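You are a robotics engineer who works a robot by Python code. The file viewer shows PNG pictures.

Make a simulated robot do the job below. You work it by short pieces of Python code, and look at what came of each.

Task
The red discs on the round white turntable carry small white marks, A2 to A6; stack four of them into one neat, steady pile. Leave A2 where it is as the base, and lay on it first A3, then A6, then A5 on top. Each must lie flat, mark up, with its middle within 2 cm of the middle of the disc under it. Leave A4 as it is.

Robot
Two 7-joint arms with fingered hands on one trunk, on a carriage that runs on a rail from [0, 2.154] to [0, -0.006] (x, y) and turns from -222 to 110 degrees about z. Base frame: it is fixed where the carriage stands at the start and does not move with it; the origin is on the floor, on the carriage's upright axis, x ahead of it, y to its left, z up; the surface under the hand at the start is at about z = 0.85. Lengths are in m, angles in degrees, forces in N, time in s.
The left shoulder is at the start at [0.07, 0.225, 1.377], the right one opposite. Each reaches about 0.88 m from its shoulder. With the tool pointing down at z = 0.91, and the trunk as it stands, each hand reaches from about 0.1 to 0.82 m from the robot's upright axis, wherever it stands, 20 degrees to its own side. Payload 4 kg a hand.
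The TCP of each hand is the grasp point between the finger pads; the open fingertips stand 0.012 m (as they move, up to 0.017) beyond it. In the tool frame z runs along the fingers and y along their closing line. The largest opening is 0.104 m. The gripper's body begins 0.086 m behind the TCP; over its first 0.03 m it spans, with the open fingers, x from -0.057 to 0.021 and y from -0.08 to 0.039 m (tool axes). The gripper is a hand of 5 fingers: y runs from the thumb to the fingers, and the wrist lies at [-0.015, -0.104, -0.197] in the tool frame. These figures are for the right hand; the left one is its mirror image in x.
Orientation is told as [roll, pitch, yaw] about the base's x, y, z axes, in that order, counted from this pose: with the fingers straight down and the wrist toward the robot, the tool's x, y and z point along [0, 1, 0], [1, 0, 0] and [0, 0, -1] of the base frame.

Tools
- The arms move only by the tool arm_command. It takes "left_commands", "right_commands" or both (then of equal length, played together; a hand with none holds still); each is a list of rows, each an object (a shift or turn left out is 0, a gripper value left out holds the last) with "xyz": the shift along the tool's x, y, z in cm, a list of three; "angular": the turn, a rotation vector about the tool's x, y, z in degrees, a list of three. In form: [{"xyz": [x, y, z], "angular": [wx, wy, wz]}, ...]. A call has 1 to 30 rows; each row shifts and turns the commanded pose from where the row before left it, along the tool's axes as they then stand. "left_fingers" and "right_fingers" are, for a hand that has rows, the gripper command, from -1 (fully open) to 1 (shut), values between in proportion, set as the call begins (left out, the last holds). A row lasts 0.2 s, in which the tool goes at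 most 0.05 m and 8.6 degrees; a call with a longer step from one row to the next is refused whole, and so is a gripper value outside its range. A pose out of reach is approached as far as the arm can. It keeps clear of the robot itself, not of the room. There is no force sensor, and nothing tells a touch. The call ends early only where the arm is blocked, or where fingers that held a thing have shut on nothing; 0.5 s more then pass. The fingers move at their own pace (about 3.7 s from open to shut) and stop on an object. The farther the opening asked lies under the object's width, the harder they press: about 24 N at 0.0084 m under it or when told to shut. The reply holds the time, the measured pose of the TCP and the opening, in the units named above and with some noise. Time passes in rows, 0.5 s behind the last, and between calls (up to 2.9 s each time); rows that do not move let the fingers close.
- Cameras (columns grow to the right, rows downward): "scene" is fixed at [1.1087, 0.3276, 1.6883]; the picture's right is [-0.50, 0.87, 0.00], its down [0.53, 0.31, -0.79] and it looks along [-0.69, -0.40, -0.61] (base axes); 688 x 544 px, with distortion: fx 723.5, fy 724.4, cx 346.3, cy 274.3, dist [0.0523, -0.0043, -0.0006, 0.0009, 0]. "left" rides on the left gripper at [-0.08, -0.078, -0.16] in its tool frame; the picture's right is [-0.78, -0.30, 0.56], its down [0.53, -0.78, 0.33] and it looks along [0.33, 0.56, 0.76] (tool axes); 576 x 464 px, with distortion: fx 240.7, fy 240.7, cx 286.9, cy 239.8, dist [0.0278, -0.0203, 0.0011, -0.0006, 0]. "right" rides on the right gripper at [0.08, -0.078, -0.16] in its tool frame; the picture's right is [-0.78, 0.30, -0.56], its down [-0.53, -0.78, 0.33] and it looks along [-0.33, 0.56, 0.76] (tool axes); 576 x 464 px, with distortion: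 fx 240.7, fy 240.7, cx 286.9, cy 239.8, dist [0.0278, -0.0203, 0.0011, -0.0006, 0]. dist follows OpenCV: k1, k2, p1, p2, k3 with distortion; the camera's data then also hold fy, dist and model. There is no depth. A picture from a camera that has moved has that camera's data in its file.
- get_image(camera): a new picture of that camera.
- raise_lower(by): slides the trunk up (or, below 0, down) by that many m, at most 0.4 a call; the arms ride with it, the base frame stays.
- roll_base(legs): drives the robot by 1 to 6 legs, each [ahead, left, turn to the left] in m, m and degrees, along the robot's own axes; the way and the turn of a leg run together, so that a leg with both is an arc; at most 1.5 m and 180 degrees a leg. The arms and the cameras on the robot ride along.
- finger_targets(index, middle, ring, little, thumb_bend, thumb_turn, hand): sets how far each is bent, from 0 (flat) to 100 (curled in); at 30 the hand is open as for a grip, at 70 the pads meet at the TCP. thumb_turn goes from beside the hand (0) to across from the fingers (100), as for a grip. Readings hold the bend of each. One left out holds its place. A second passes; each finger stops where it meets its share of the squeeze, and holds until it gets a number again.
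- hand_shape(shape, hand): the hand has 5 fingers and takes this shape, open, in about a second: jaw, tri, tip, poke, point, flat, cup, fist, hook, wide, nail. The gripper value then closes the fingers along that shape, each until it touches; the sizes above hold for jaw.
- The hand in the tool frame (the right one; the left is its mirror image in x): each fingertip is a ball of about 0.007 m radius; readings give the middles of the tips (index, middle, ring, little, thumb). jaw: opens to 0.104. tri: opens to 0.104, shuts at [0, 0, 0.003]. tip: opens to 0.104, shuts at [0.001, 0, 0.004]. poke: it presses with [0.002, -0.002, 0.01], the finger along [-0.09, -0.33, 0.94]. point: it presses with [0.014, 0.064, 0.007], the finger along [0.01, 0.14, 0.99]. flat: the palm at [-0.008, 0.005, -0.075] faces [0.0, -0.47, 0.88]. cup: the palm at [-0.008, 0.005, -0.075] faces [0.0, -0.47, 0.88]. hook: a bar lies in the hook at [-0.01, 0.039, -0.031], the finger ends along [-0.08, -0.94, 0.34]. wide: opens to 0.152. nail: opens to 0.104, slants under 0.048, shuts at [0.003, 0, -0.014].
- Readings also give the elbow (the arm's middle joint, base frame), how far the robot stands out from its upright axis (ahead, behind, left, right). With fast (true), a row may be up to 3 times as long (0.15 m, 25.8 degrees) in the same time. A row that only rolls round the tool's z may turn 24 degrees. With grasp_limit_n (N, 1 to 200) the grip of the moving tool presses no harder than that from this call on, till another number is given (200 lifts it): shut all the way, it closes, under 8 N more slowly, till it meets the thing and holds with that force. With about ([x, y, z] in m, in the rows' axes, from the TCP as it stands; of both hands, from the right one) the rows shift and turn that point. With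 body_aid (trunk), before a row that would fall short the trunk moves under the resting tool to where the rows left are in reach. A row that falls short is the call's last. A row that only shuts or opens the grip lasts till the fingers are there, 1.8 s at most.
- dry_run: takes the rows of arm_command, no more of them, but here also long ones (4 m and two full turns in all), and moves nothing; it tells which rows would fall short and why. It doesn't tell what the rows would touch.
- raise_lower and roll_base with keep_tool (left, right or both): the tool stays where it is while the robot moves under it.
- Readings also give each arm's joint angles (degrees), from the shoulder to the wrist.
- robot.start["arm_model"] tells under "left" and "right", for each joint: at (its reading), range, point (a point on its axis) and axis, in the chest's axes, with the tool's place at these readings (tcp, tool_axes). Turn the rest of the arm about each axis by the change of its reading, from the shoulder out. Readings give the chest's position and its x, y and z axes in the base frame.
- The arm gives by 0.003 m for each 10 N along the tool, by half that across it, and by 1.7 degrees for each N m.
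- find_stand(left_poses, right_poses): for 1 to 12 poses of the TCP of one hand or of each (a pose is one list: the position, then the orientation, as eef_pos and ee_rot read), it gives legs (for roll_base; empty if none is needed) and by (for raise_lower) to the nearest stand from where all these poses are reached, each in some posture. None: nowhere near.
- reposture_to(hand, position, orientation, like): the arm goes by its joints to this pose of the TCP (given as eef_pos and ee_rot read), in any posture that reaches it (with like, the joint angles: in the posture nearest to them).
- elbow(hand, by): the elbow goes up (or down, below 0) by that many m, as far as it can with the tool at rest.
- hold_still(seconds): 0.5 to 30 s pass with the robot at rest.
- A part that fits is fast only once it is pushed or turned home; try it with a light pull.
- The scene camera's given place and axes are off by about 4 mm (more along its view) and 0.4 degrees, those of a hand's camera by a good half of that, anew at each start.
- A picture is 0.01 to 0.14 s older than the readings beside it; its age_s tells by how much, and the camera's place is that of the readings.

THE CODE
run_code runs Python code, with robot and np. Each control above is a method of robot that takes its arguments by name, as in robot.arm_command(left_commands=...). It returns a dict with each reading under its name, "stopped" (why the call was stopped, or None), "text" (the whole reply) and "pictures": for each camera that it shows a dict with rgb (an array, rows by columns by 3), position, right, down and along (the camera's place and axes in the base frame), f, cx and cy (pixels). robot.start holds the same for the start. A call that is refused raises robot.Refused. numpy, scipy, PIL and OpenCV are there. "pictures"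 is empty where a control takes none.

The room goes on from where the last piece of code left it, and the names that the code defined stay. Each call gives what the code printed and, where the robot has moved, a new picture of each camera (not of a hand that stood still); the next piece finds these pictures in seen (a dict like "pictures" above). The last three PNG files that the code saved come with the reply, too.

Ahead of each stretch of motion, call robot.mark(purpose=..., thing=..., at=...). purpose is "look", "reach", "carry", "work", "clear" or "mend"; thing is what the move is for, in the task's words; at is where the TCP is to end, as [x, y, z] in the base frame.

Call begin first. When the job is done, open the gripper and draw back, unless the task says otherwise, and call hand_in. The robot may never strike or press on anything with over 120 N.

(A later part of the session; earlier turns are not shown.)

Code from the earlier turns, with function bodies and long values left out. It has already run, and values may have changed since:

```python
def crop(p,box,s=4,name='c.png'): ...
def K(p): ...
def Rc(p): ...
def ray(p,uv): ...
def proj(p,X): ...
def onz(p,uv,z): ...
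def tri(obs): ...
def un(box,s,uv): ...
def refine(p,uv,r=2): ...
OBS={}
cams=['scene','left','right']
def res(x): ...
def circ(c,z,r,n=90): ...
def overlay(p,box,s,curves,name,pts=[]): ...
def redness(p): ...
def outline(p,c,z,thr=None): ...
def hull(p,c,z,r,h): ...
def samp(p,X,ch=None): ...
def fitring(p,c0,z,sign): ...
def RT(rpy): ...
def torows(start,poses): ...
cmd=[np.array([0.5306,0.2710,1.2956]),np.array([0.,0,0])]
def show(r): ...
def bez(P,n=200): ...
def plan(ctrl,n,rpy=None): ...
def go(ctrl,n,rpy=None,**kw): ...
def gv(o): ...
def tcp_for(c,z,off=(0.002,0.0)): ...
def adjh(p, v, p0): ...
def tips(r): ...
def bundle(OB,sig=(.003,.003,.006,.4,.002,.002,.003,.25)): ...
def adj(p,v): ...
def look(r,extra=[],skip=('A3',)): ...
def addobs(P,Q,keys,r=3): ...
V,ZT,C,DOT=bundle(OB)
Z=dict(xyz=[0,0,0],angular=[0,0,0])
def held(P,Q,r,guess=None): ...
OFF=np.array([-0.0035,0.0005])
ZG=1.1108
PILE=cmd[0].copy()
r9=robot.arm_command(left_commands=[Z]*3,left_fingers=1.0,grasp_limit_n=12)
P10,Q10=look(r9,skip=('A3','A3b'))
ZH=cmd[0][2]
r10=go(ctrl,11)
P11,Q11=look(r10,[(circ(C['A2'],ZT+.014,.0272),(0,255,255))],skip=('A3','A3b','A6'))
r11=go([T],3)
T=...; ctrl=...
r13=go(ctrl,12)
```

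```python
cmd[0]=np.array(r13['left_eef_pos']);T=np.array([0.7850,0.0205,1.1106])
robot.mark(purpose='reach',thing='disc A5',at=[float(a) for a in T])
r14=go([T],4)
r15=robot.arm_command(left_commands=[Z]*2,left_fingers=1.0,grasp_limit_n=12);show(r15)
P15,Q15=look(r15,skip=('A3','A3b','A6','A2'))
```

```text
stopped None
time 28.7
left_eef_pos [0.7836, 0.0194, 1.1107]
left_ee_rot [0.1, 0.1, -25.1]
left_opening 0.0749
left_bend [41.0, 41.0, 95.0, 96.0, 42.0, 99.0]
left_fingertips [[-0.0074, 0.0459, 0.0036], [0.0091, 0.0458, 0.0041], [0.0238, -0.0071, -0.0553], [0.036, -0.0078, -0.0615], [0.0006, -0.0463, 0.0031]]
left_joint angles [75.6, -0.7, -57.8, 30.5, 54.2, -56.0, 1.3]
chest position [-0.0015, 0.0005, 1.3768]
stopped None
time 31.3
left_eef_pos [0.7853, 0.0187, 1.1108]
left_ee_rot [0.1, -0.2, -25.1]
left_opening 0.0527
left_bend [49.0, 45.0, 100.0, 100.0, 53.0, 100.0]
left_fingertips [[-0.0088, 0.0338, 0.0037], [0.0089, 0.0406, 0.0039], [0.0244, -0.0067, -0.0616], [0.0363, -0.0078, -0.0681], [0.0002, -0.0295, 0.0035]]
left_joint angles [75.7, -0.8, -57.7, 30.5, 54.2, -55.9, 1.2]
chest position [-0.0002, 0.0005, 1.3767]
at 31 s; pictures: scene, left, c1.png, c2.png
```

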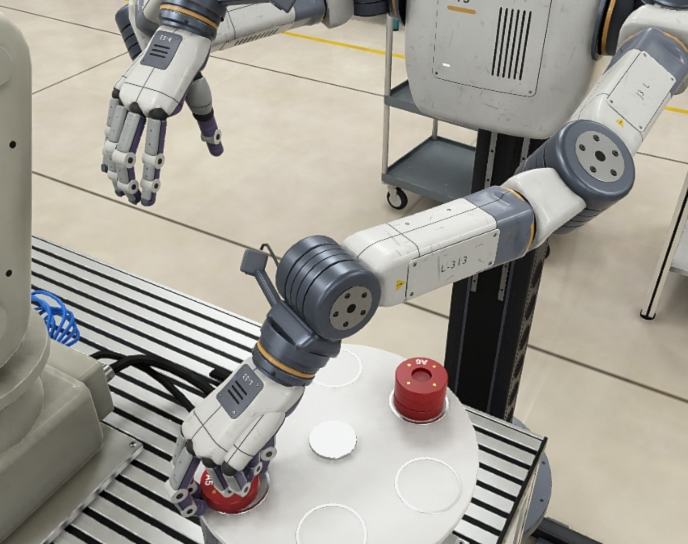

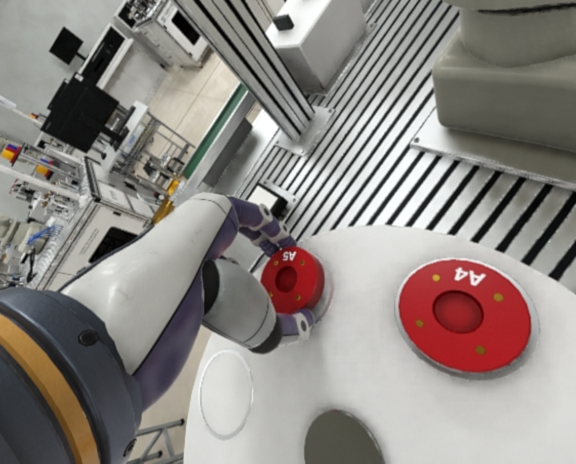

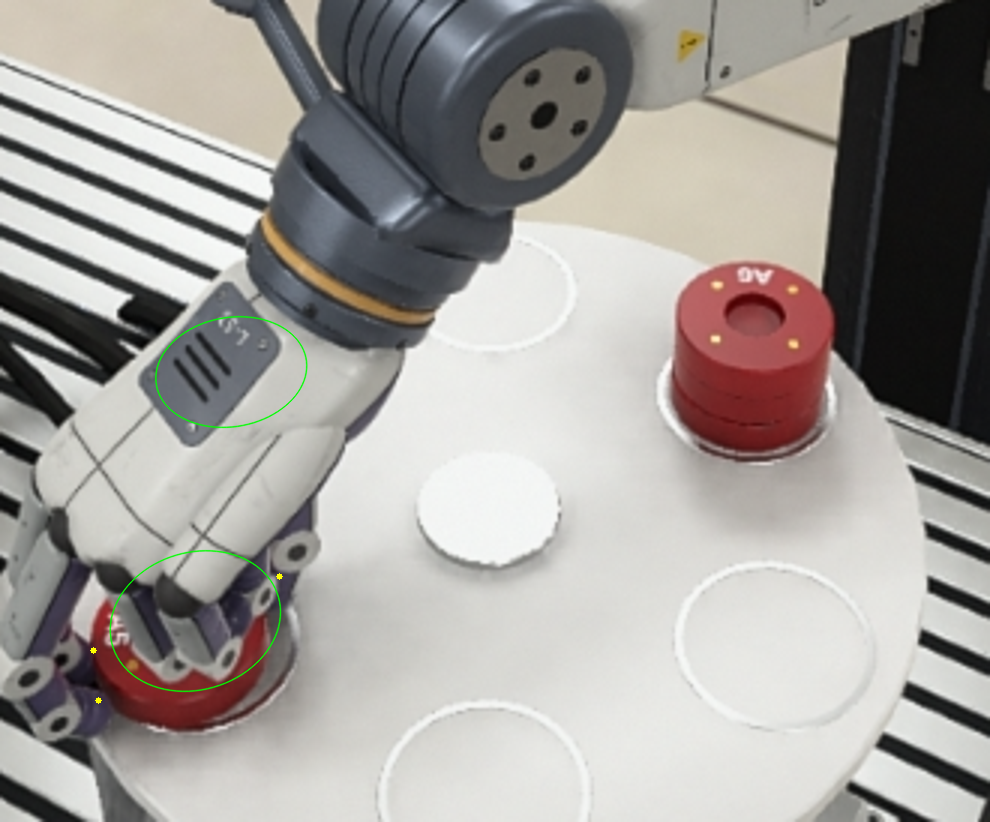

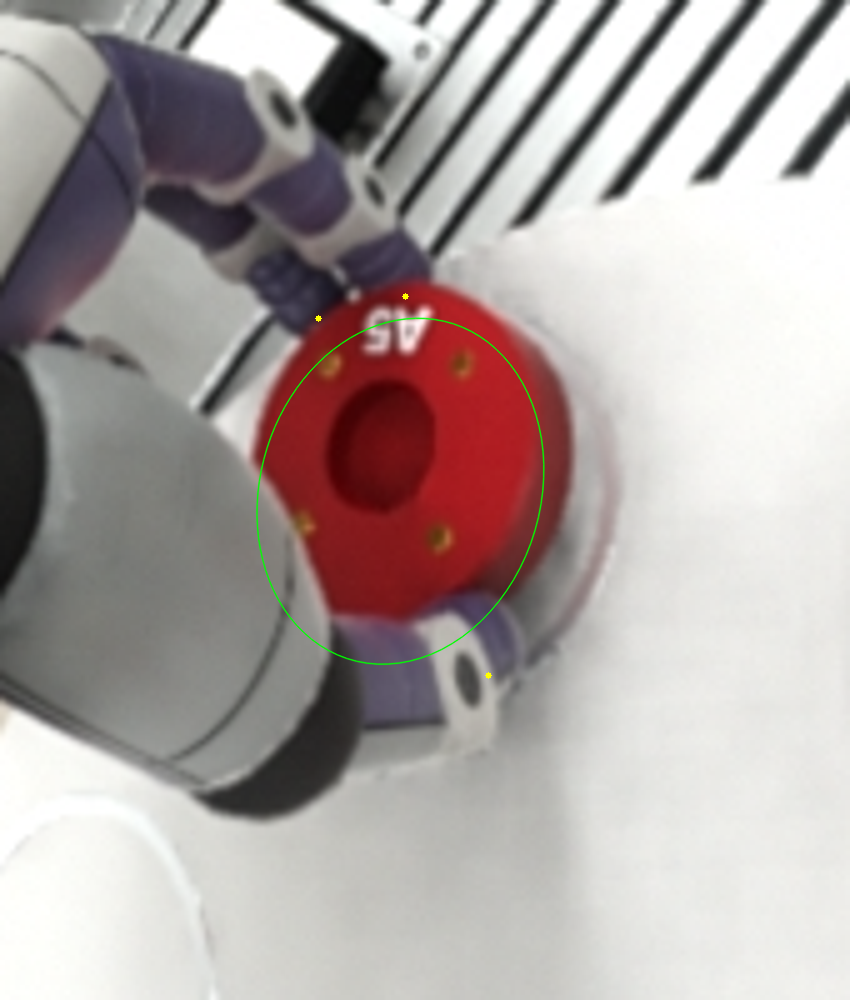

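```python
HD=[un((210,190),5,u) for u in [(461,362),(329,364),(303,524),(439,537)]]
held(P15,Q15,r15)
P16={c:robot.get_image(camera=c)['pictures'][c] for c in cams}
crop(P16['scene'],(160,420,290,544),7,'c1.png');crop(P16['left'],(230,210,350,350),7,'c2.png');crop(P16['right'],(90,100,230,240),6,'c3.png')
print(tips(r15))
```

```text
dots [[302.0, 262.5], [275.5, 262.5], [270.1, 294.4], [297.6, 297.3]] centre [0.7945 0.0171 1.112 ] tilt [-1.2 -0.3] res 0.04 flat centre [0.7946 0.0172 1.1118]
[[ 0.8122 -0.0036  1.1072]
 [ 0.8259  0.0095  1.1071]
 [ 0.7893  0.0436  1.1724]
 [ 0.7934  0.0549  1.1789]
 [ 0.7587  0.0314  1.1072]]
at 31 s; pictures: c1.png, c2.png, c3.png
```

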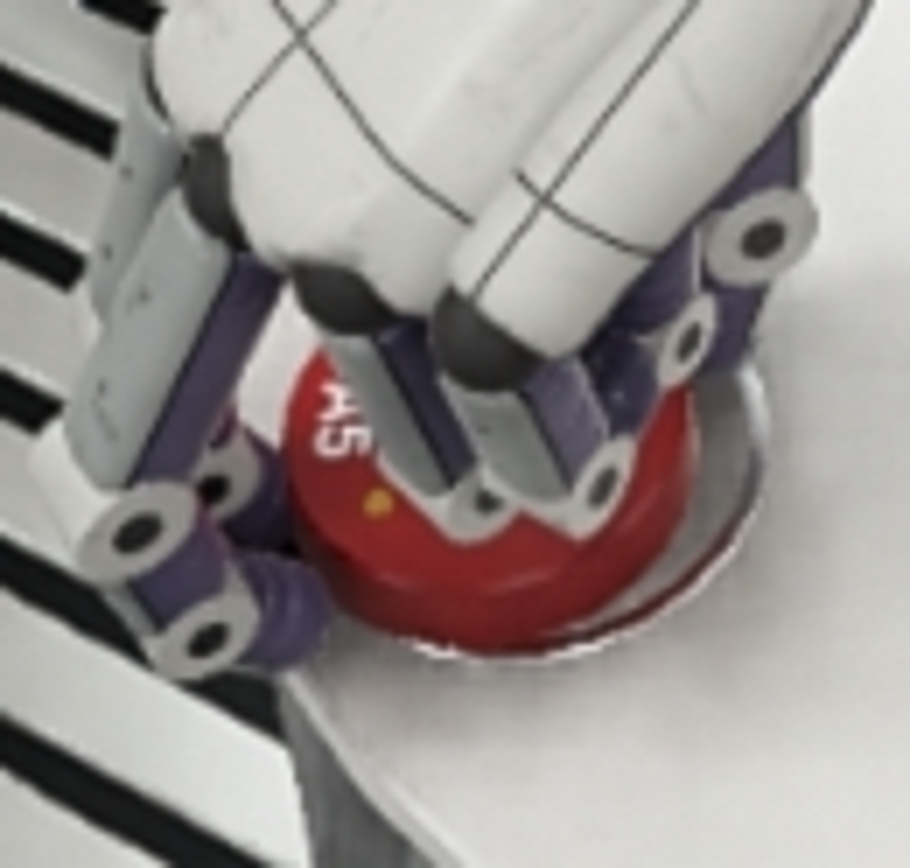

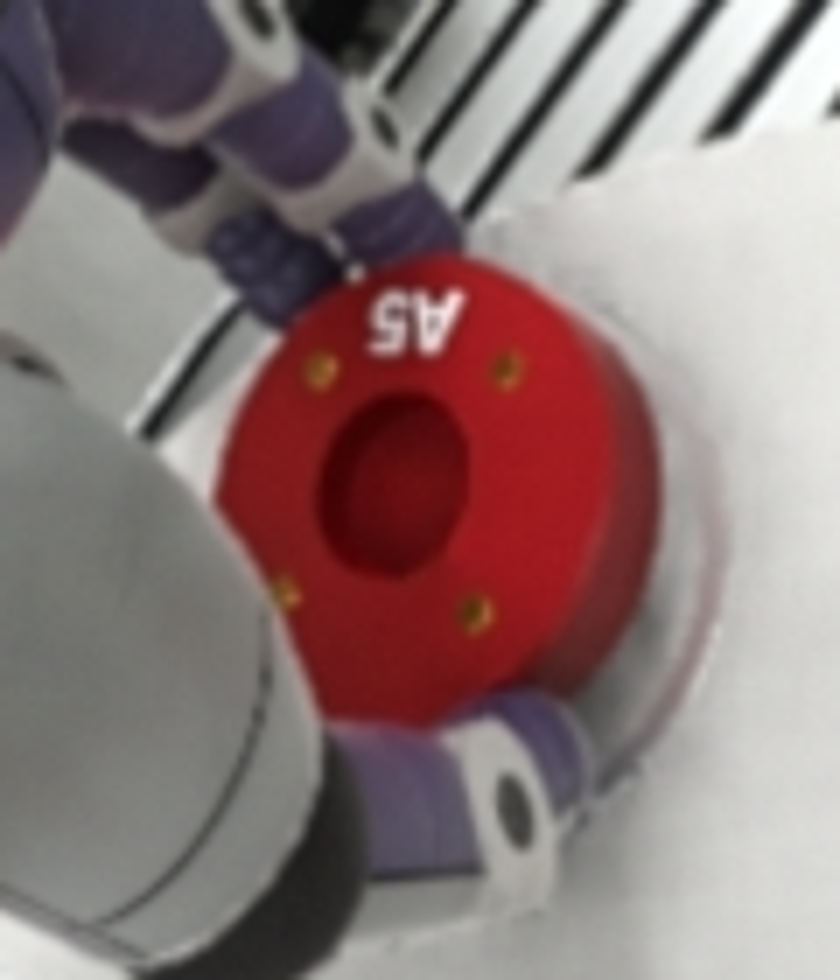

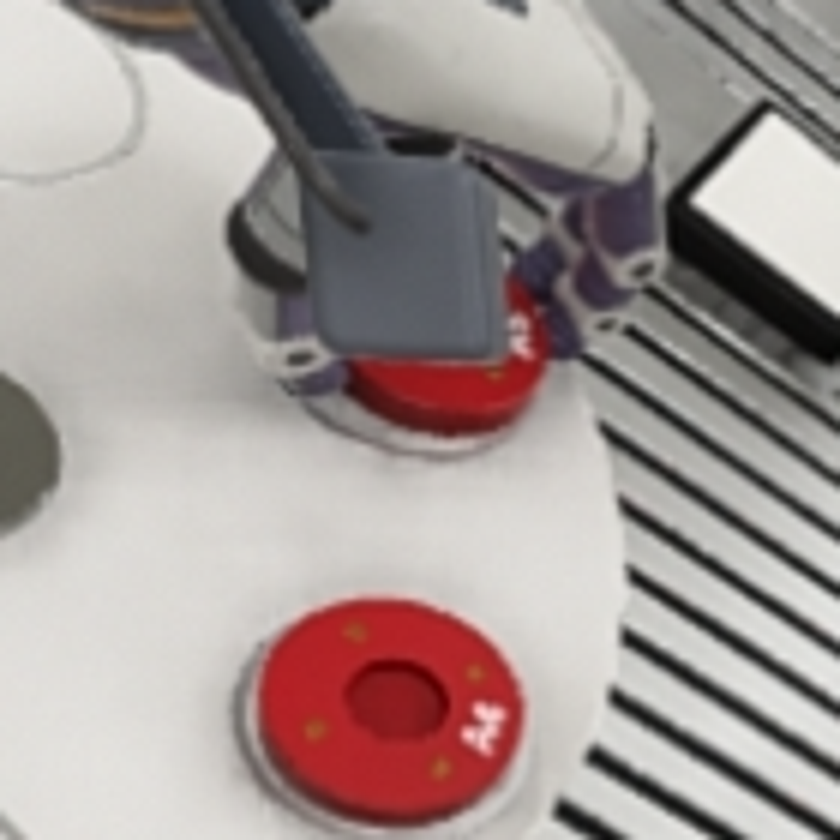

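```python
cmd[0]=np.array(r15['left_eef_pos']);ZH=cmd[0][2]
T=np.r_[PILE[:2],ZH+0.042]
robot.mark(purpose='carry',thing='disc A5 onto A6',at=[float(a) for a in T])
r16=go([cmd[0]+[0,0,0.006]],3,left_fingers=1.0)
P17,Q17=look(r16,skip=('A3','A3b','A6','A2'));held(P17,Q17,r16)
```

```text
stopped None
time 32.6
left_eef_pos [0.7845, 0.0204, 1.1142]
left_ee_rot [0.1, 0.0, -25.0]
left_opening 0.0497
left_bend [50.0, 49.0, 100.0, 100.0, 53.0, 100.0]
left_fingertips [[-0.0084, 0.0328, 0.0039], [0.0093, 0.0352, 0.0024], [0.0247, -0.0037, -0.0661], [0.037, -0.0057, -0.0696], [0.0001, -0.03, 0.0033]]
left_joint angles [75.7, -0.2, -57.7, 31.6, 54.0, -56.5, 1.9]
chest position [0.0001, 0.001, 1.3767]
dots [[303.0, 263.3], [275.5, 263.6], [270.8, 295.2], [298.7, 298.2]] centre [0.7935 0.0196 1.1134] tilt [-0.1 -1.8] res 0.13 flat centre [0.7923 0.0192 1.1152]
at 33 s; pictures: scene, c1.png, c2.png
```

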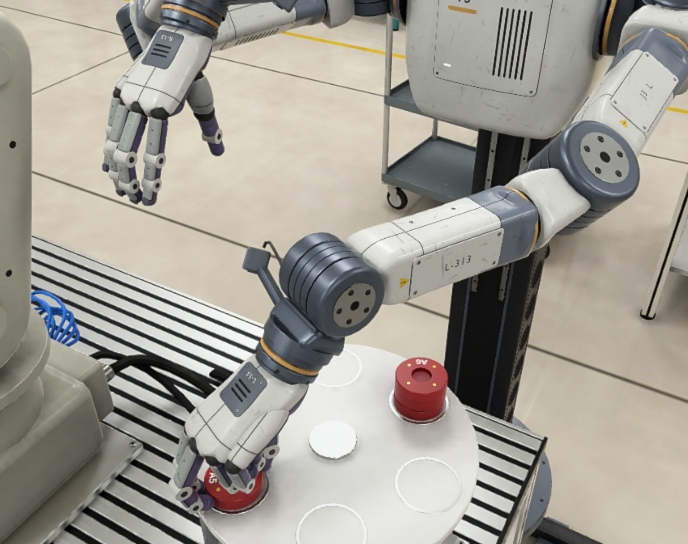

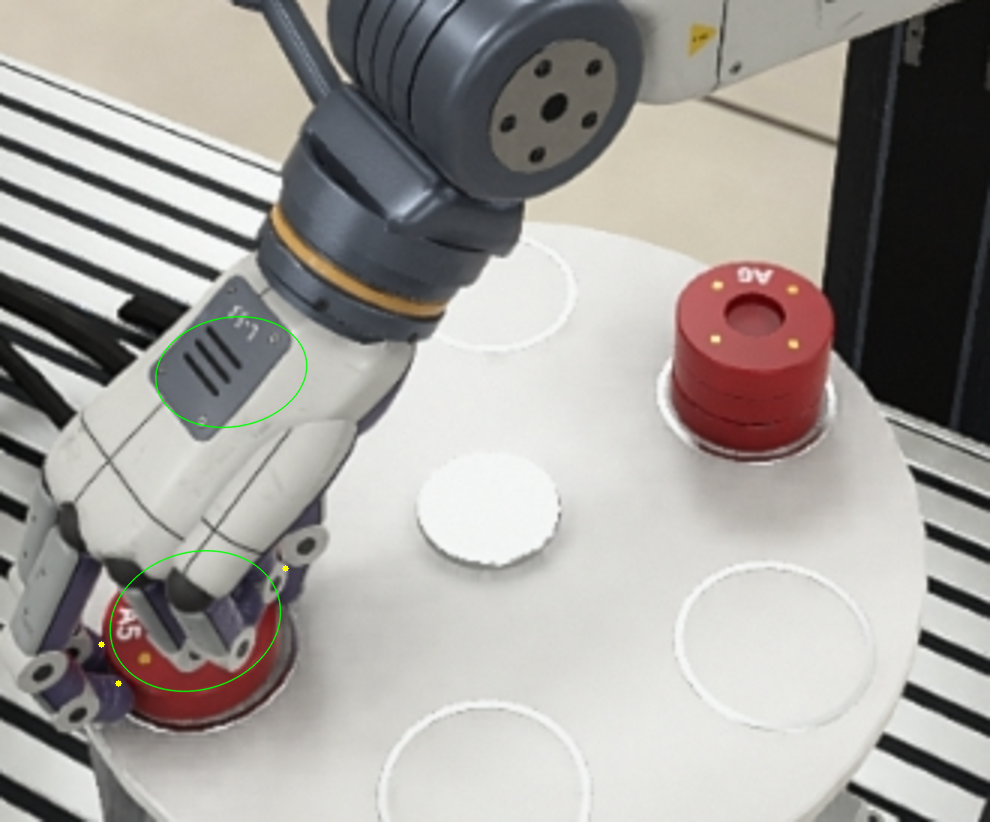

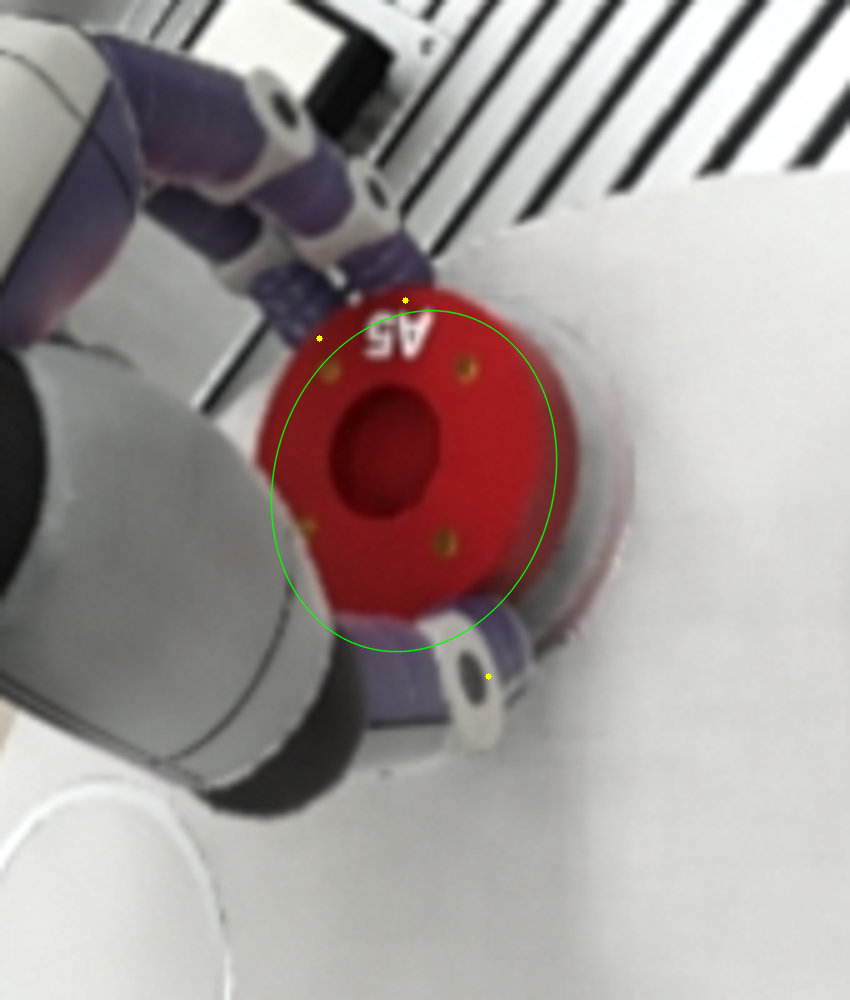

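```python
cmd[0]=np.array(r16['left_eef_pos'])
HD=[np.array(u) for u in [[303.0, 263.3], [275.5, 263.6], [270.8, 295.2], [298.7, 298.2]]]
T=np.r_[PILE[:2]+[-0.004,-0.0005],1.1112+0.042]
ctrl=[cmd[0]+[0,0,0.04],cmd[0]+[-0.03,0.02,0.075],T+[0,0,0.05],T+[0,0,0.009]]
robot.mark(purpose='carry',thing='disc A5 onto A6',at=[float(a) for a in T])
r17=go(ctrl,14)
P18,Q18=look(r17,[(circ(C['A2'],ZT+.028,.0272),(0,255,255)),(circ(C['A2'],r17['left_eef_pos'][2]+.0005,.0272),(255,255,255))],skip=('A3','A3b','A6','A5','A2'));held(P18,Q18,r17)
```

```text
stopped None
time 35.7
left_eef_pos [0.593, 0.1288, 1.1627]
left_ee_rot [0.1, -0.1, -25.0]
left_opening 0.0497
left_bend [50.0, 48.0, 100.0, 100.0, 53.0, 100.0]
left_fingertips [[-0.0083, 0.0337, 0.0034], [0.0087, 0.0353, 0.0039], [0.0247, -0.0037, -0.0661], [0.0372, -0.0043, -0.0712], [0.0001, -0.03, 0.0033]]
left_joint angles [62.9, 39.5, -56.9, 104.4, 54.2, -76.7, 30.0]
chest position [-0.0006, 0.0005, 1.3771]
dots [[302.3, 262.9], [275.4, 263.7], [271.0, 295.7], [298.7, 297.5]] centre [0.6018 0.128  1.1613] tilt [-0.9 -0.6] res 0.01 flat centre [0.6002 0.1273 1.1637]
at 36 s; pictures: scene, left, c1.png, c2.png
```

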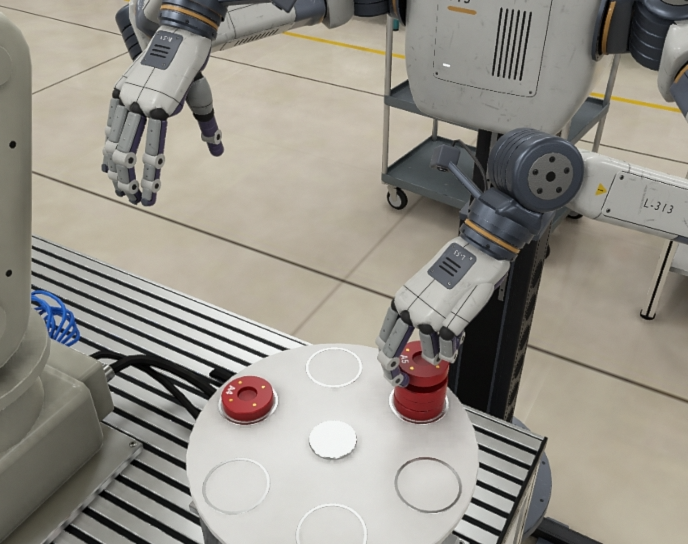

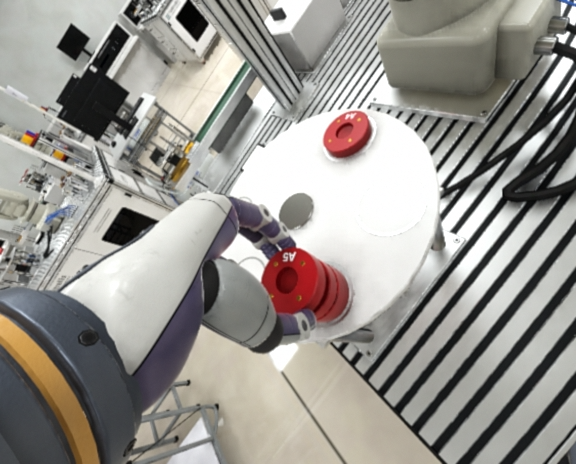

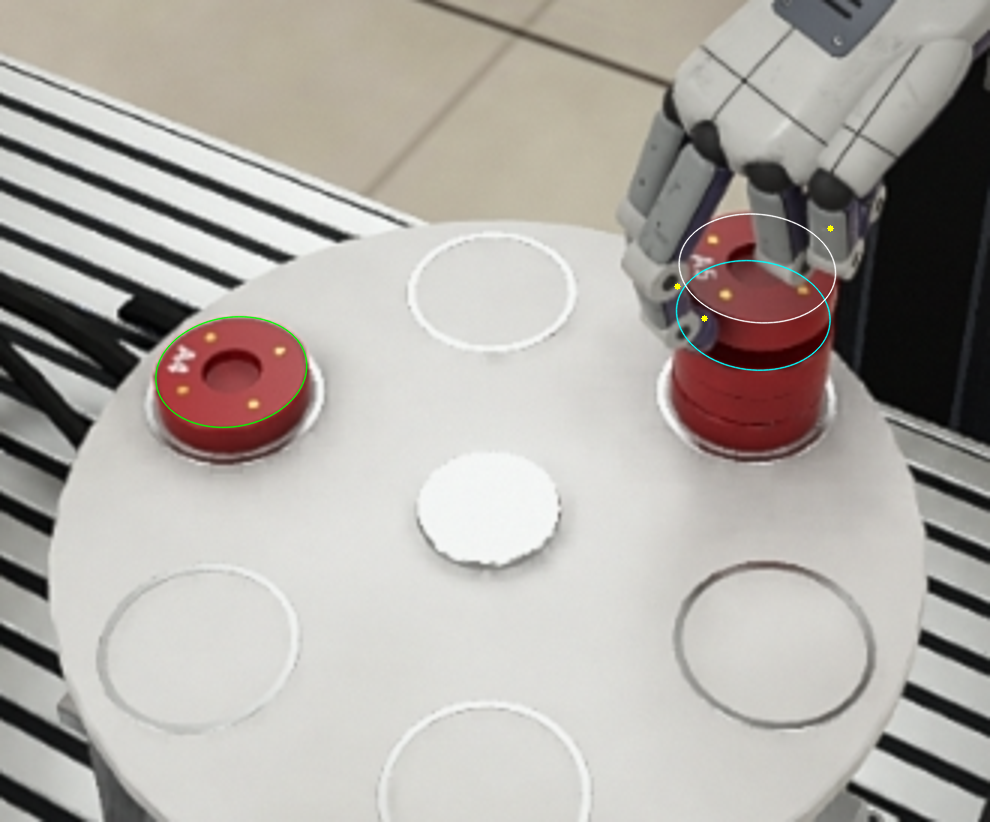

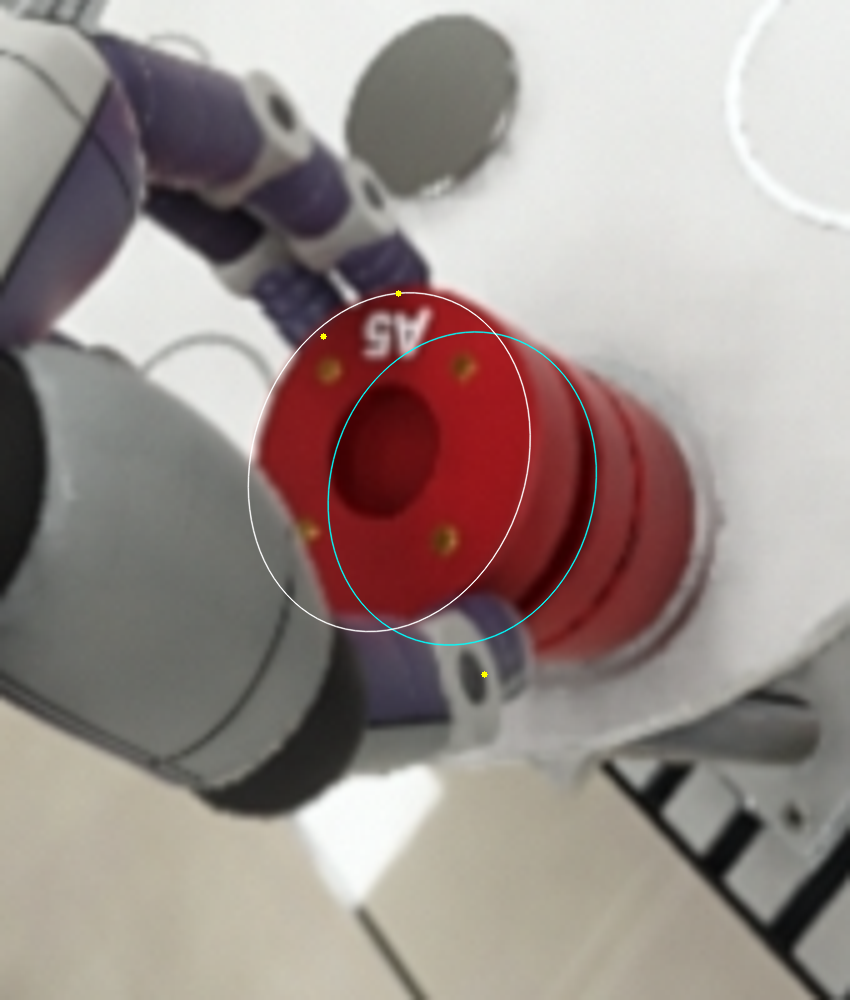

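```python
cmd[0]=np.array(r17['left_eef_pos'])
T=cmd[0]+[0.0,0.0,-0.0090]
robot.mark(purpose='carry',thing='disc A5 onto A6',at=[float(a) for a in T])
r18=go([T],3)
if r18['left_eef_pos'][2]<1.1555:
    robot.mark(purpose='clear',thing='disc A5',at=[float(a) for a in T])
    r19=robot.arm_command(left_commands=[Z]*2,left_fingers=gv(0.084));show(r19)
    P19,Q19=look(r19,[(circ(C['A2'],ZT+.042,.0272),(0,255,255))],skip=('A3','A3b','A6','A5','A2'));held(P19,Q19,r19)
```

```text
stopped None
time 36.7
left_eef_pos [0.5927, 0.1284, 1.1544]
left_ee_rot [0.1, 0.0, -25.0]
left_opening 0.0496
left_bend [50.0, 48.0, 100.0, 100.0, 53.0, 100.0]
left_fingertips [[-0.0093, 0.0332, 0.0045], [0.0087, 0.0353, 0.0039], [0.0247, -0.0037, -0.0661], [0.0372, -0.0043, -0.0712], [0.0009, -0.0293, 0.0026]]
left_joint angles [62.0, 39.4, -57.2, 104.2, 53.4, -75.8, 30.0]
chest position [-0.0006, 0.0005, 1.3771]
stopped None
time 38.2
left_eef_pos [0.5926, 0.1284, 1.154]
left_ee_rot [0.1, 0.0, -25.0]
left_opening 0.0862
left_bend [38.0, 37.0, 95.0, 97.0, 37.0, 98.0]
left_fingertips [[-0.0092, 0.0494, 0.0039], [0.0071, 0.0489, 0.0042], [0.0257, -0.0066, -0.0562], [0.0369, -0.0078, -0.0618], [0.0005, -0.0499, 0.0028]]
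left_joint angles [61.9, 39.4, -57.2, 104.2, 53.4, -75.7, 30.0]
chest position [-0.0006, 0.0005, 1.3771]
dots [[301.7, 263.3], [274.5, 263.4], [269.9, 294.8], [296.9, 298.2]] centre [0.6023 0.1283 1.1517] tilt [-1.3 -1.3] res 0.2 flat centre [0.6    0.1275 1.155 ]
at 38 s; pictures: scene, left, c1.png, c2.png
```

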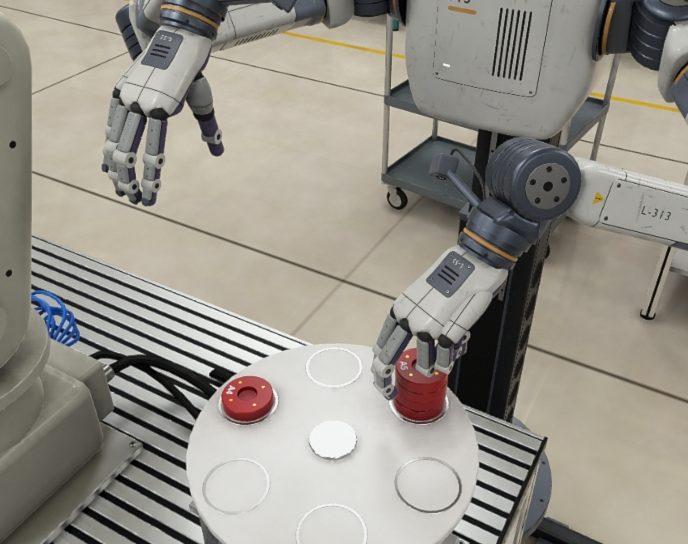

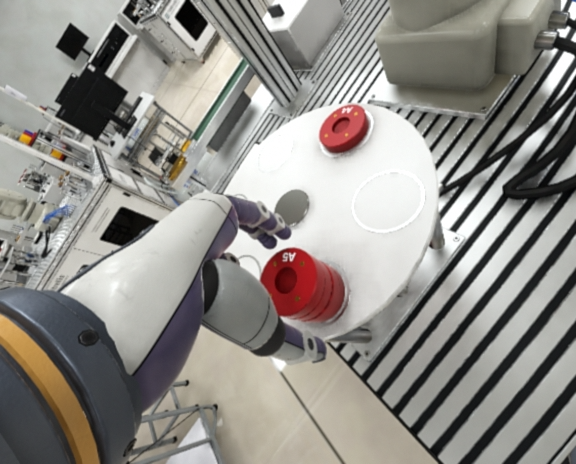

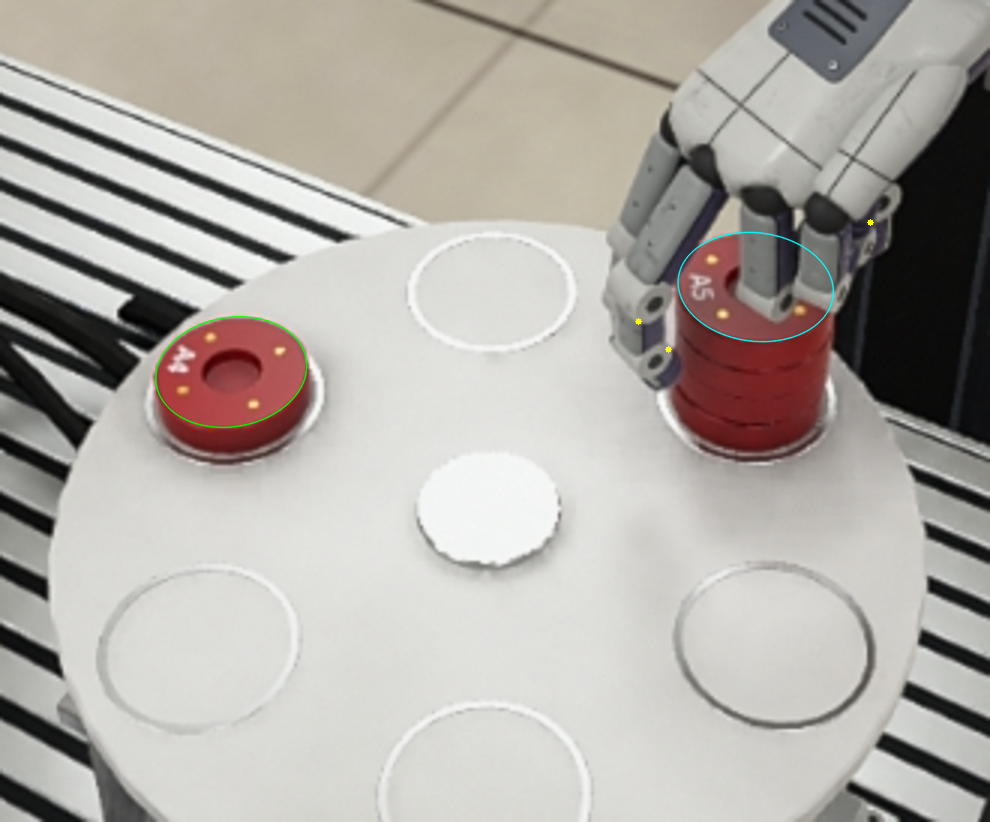

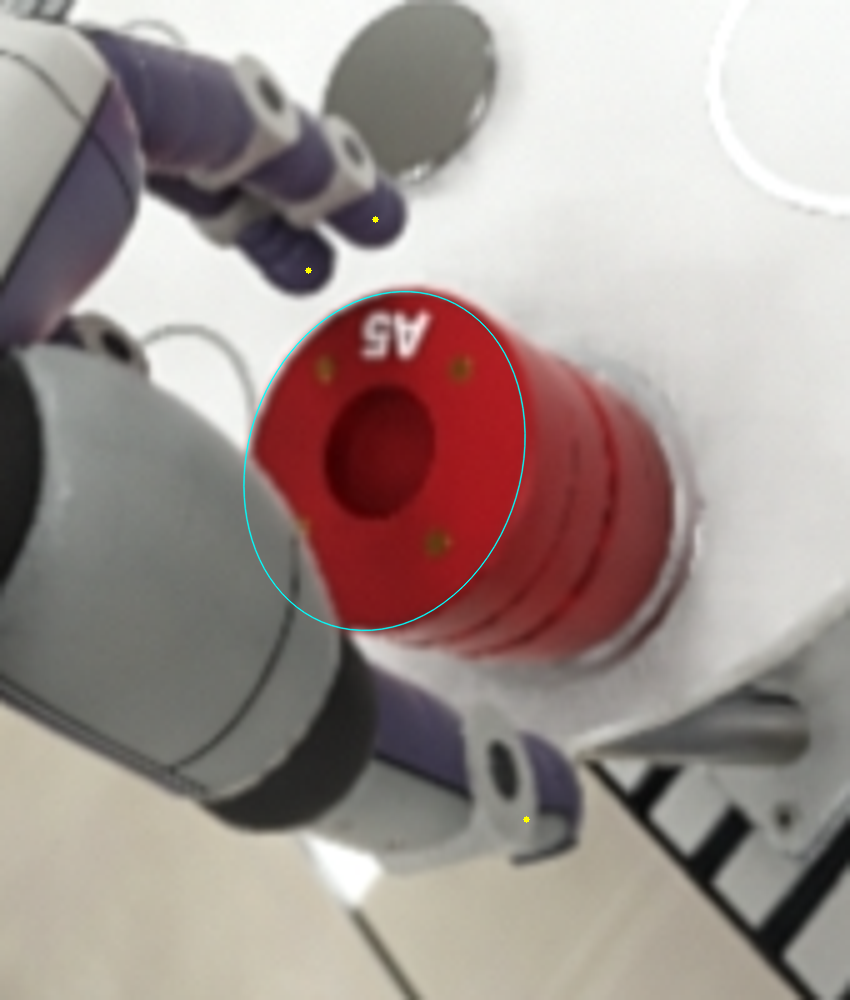

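```python
cmd[0]=np.array(r19['left_eef_pos'])
T=np.array([0.565,0.22,1.29])
robot.mark(purpose='clear',thing='the pile of discs',at=[float(a) for a in T])
r20=go([cmd[0]+[0,0,0.06],cmd[0]+[0,0,0.10],T],9,left_fingers=-1.0)
PF={c:robot.get_image(camera=c)['pictures'][c] for c in cams}
QF={c:adj(PF[c],V[k]) for k,c in enumerate(cams)}
top=np.mean([onz(QF['scene'],refine(PF['scene'],un((170,270),3,u)),ZT+.042) for u in [(711,259),(800,310)]],0)
a4=np.mean([onz(QF['scene'],refine(PF['scene'],OBS['A4',i]['scene']),ZT) for i in range(4)],0)
print('A5 top vs A2 start',top[:2]-C['A2'],'A4 shift',a4[:2]-C['A4'])
crop(PF['scene'],(170,300,500,544),3,'c1.png')
u=proj(QF['left'],[*C['A2'],ZT+.02])[0].astype(int);crop(PF['left'],(u[0]-70,u[1]-70,u[0]+70,u[1]+70),5,'c2.png')
```

```text
stopped None
time 40.5
left_eef_pos [0.5656, 0.2202, 1.2907]
left_ee_rot [0.1, -0.1, -25.0]
left_opening 0.0961
left_bend [30.0, 30.0, 95.0, 96.0, 35.0, 98.0]
left_fingertips [[-0.0094, 0.0583, 0.003], [0.0084, 0.059, 0.0036], [0.0257, -0.0066, -0.0562], [0.0365, -0.0084, -0.061], [0.0001, -0.0587, 0.0011]]
left_joint angles [72.7, 50.8, -46.9, 107.0, 71.9, -87.2, 22.3]
chest position [0.0004, 0.0004, 1.3764]
A5 top vs A2 start [-0.0003 -0.0003] A4 shift [-0.0001  0.0001]
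at 41 s; pictures: scene, left, c1.png, c2.png
```

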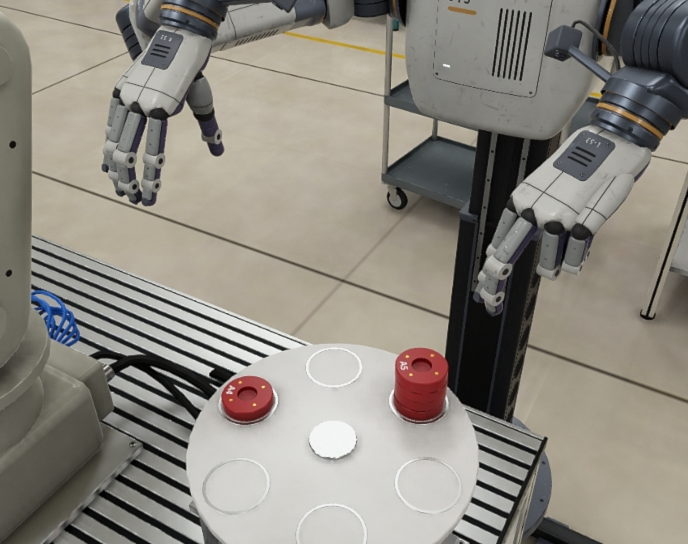

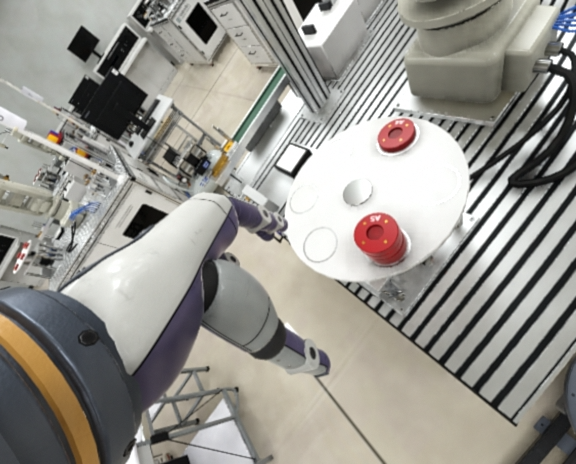

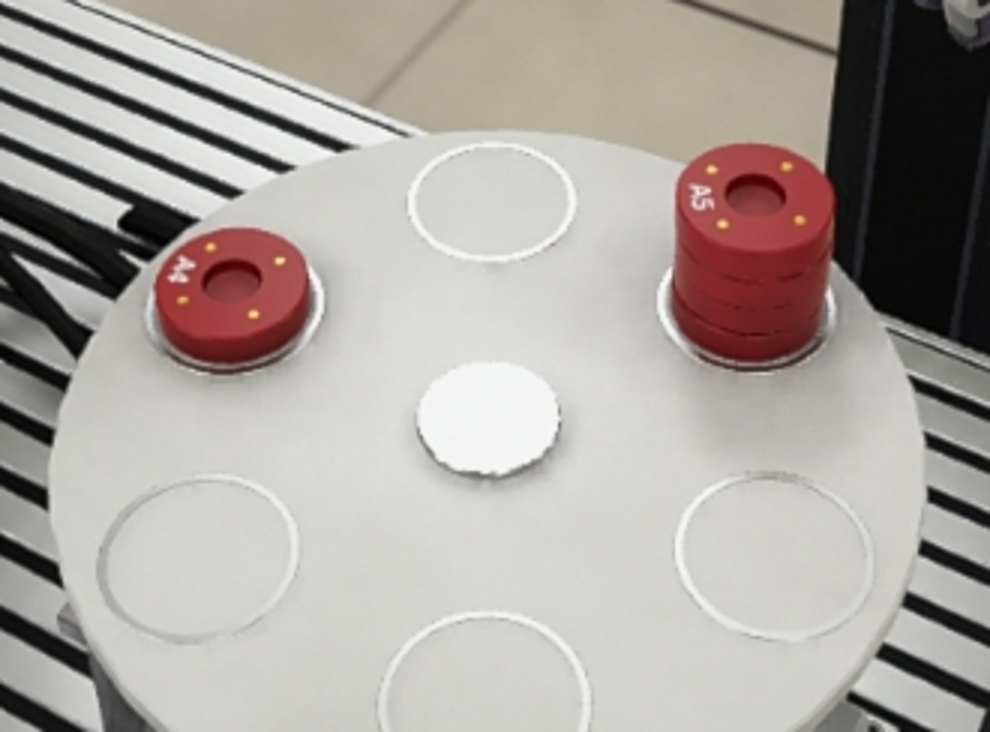

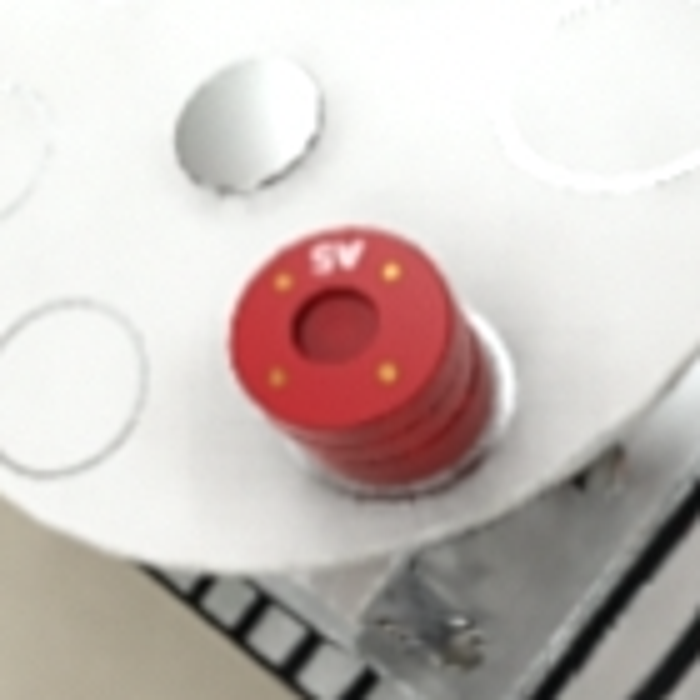

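Request:
hand_in()

```text
Handed in.
```

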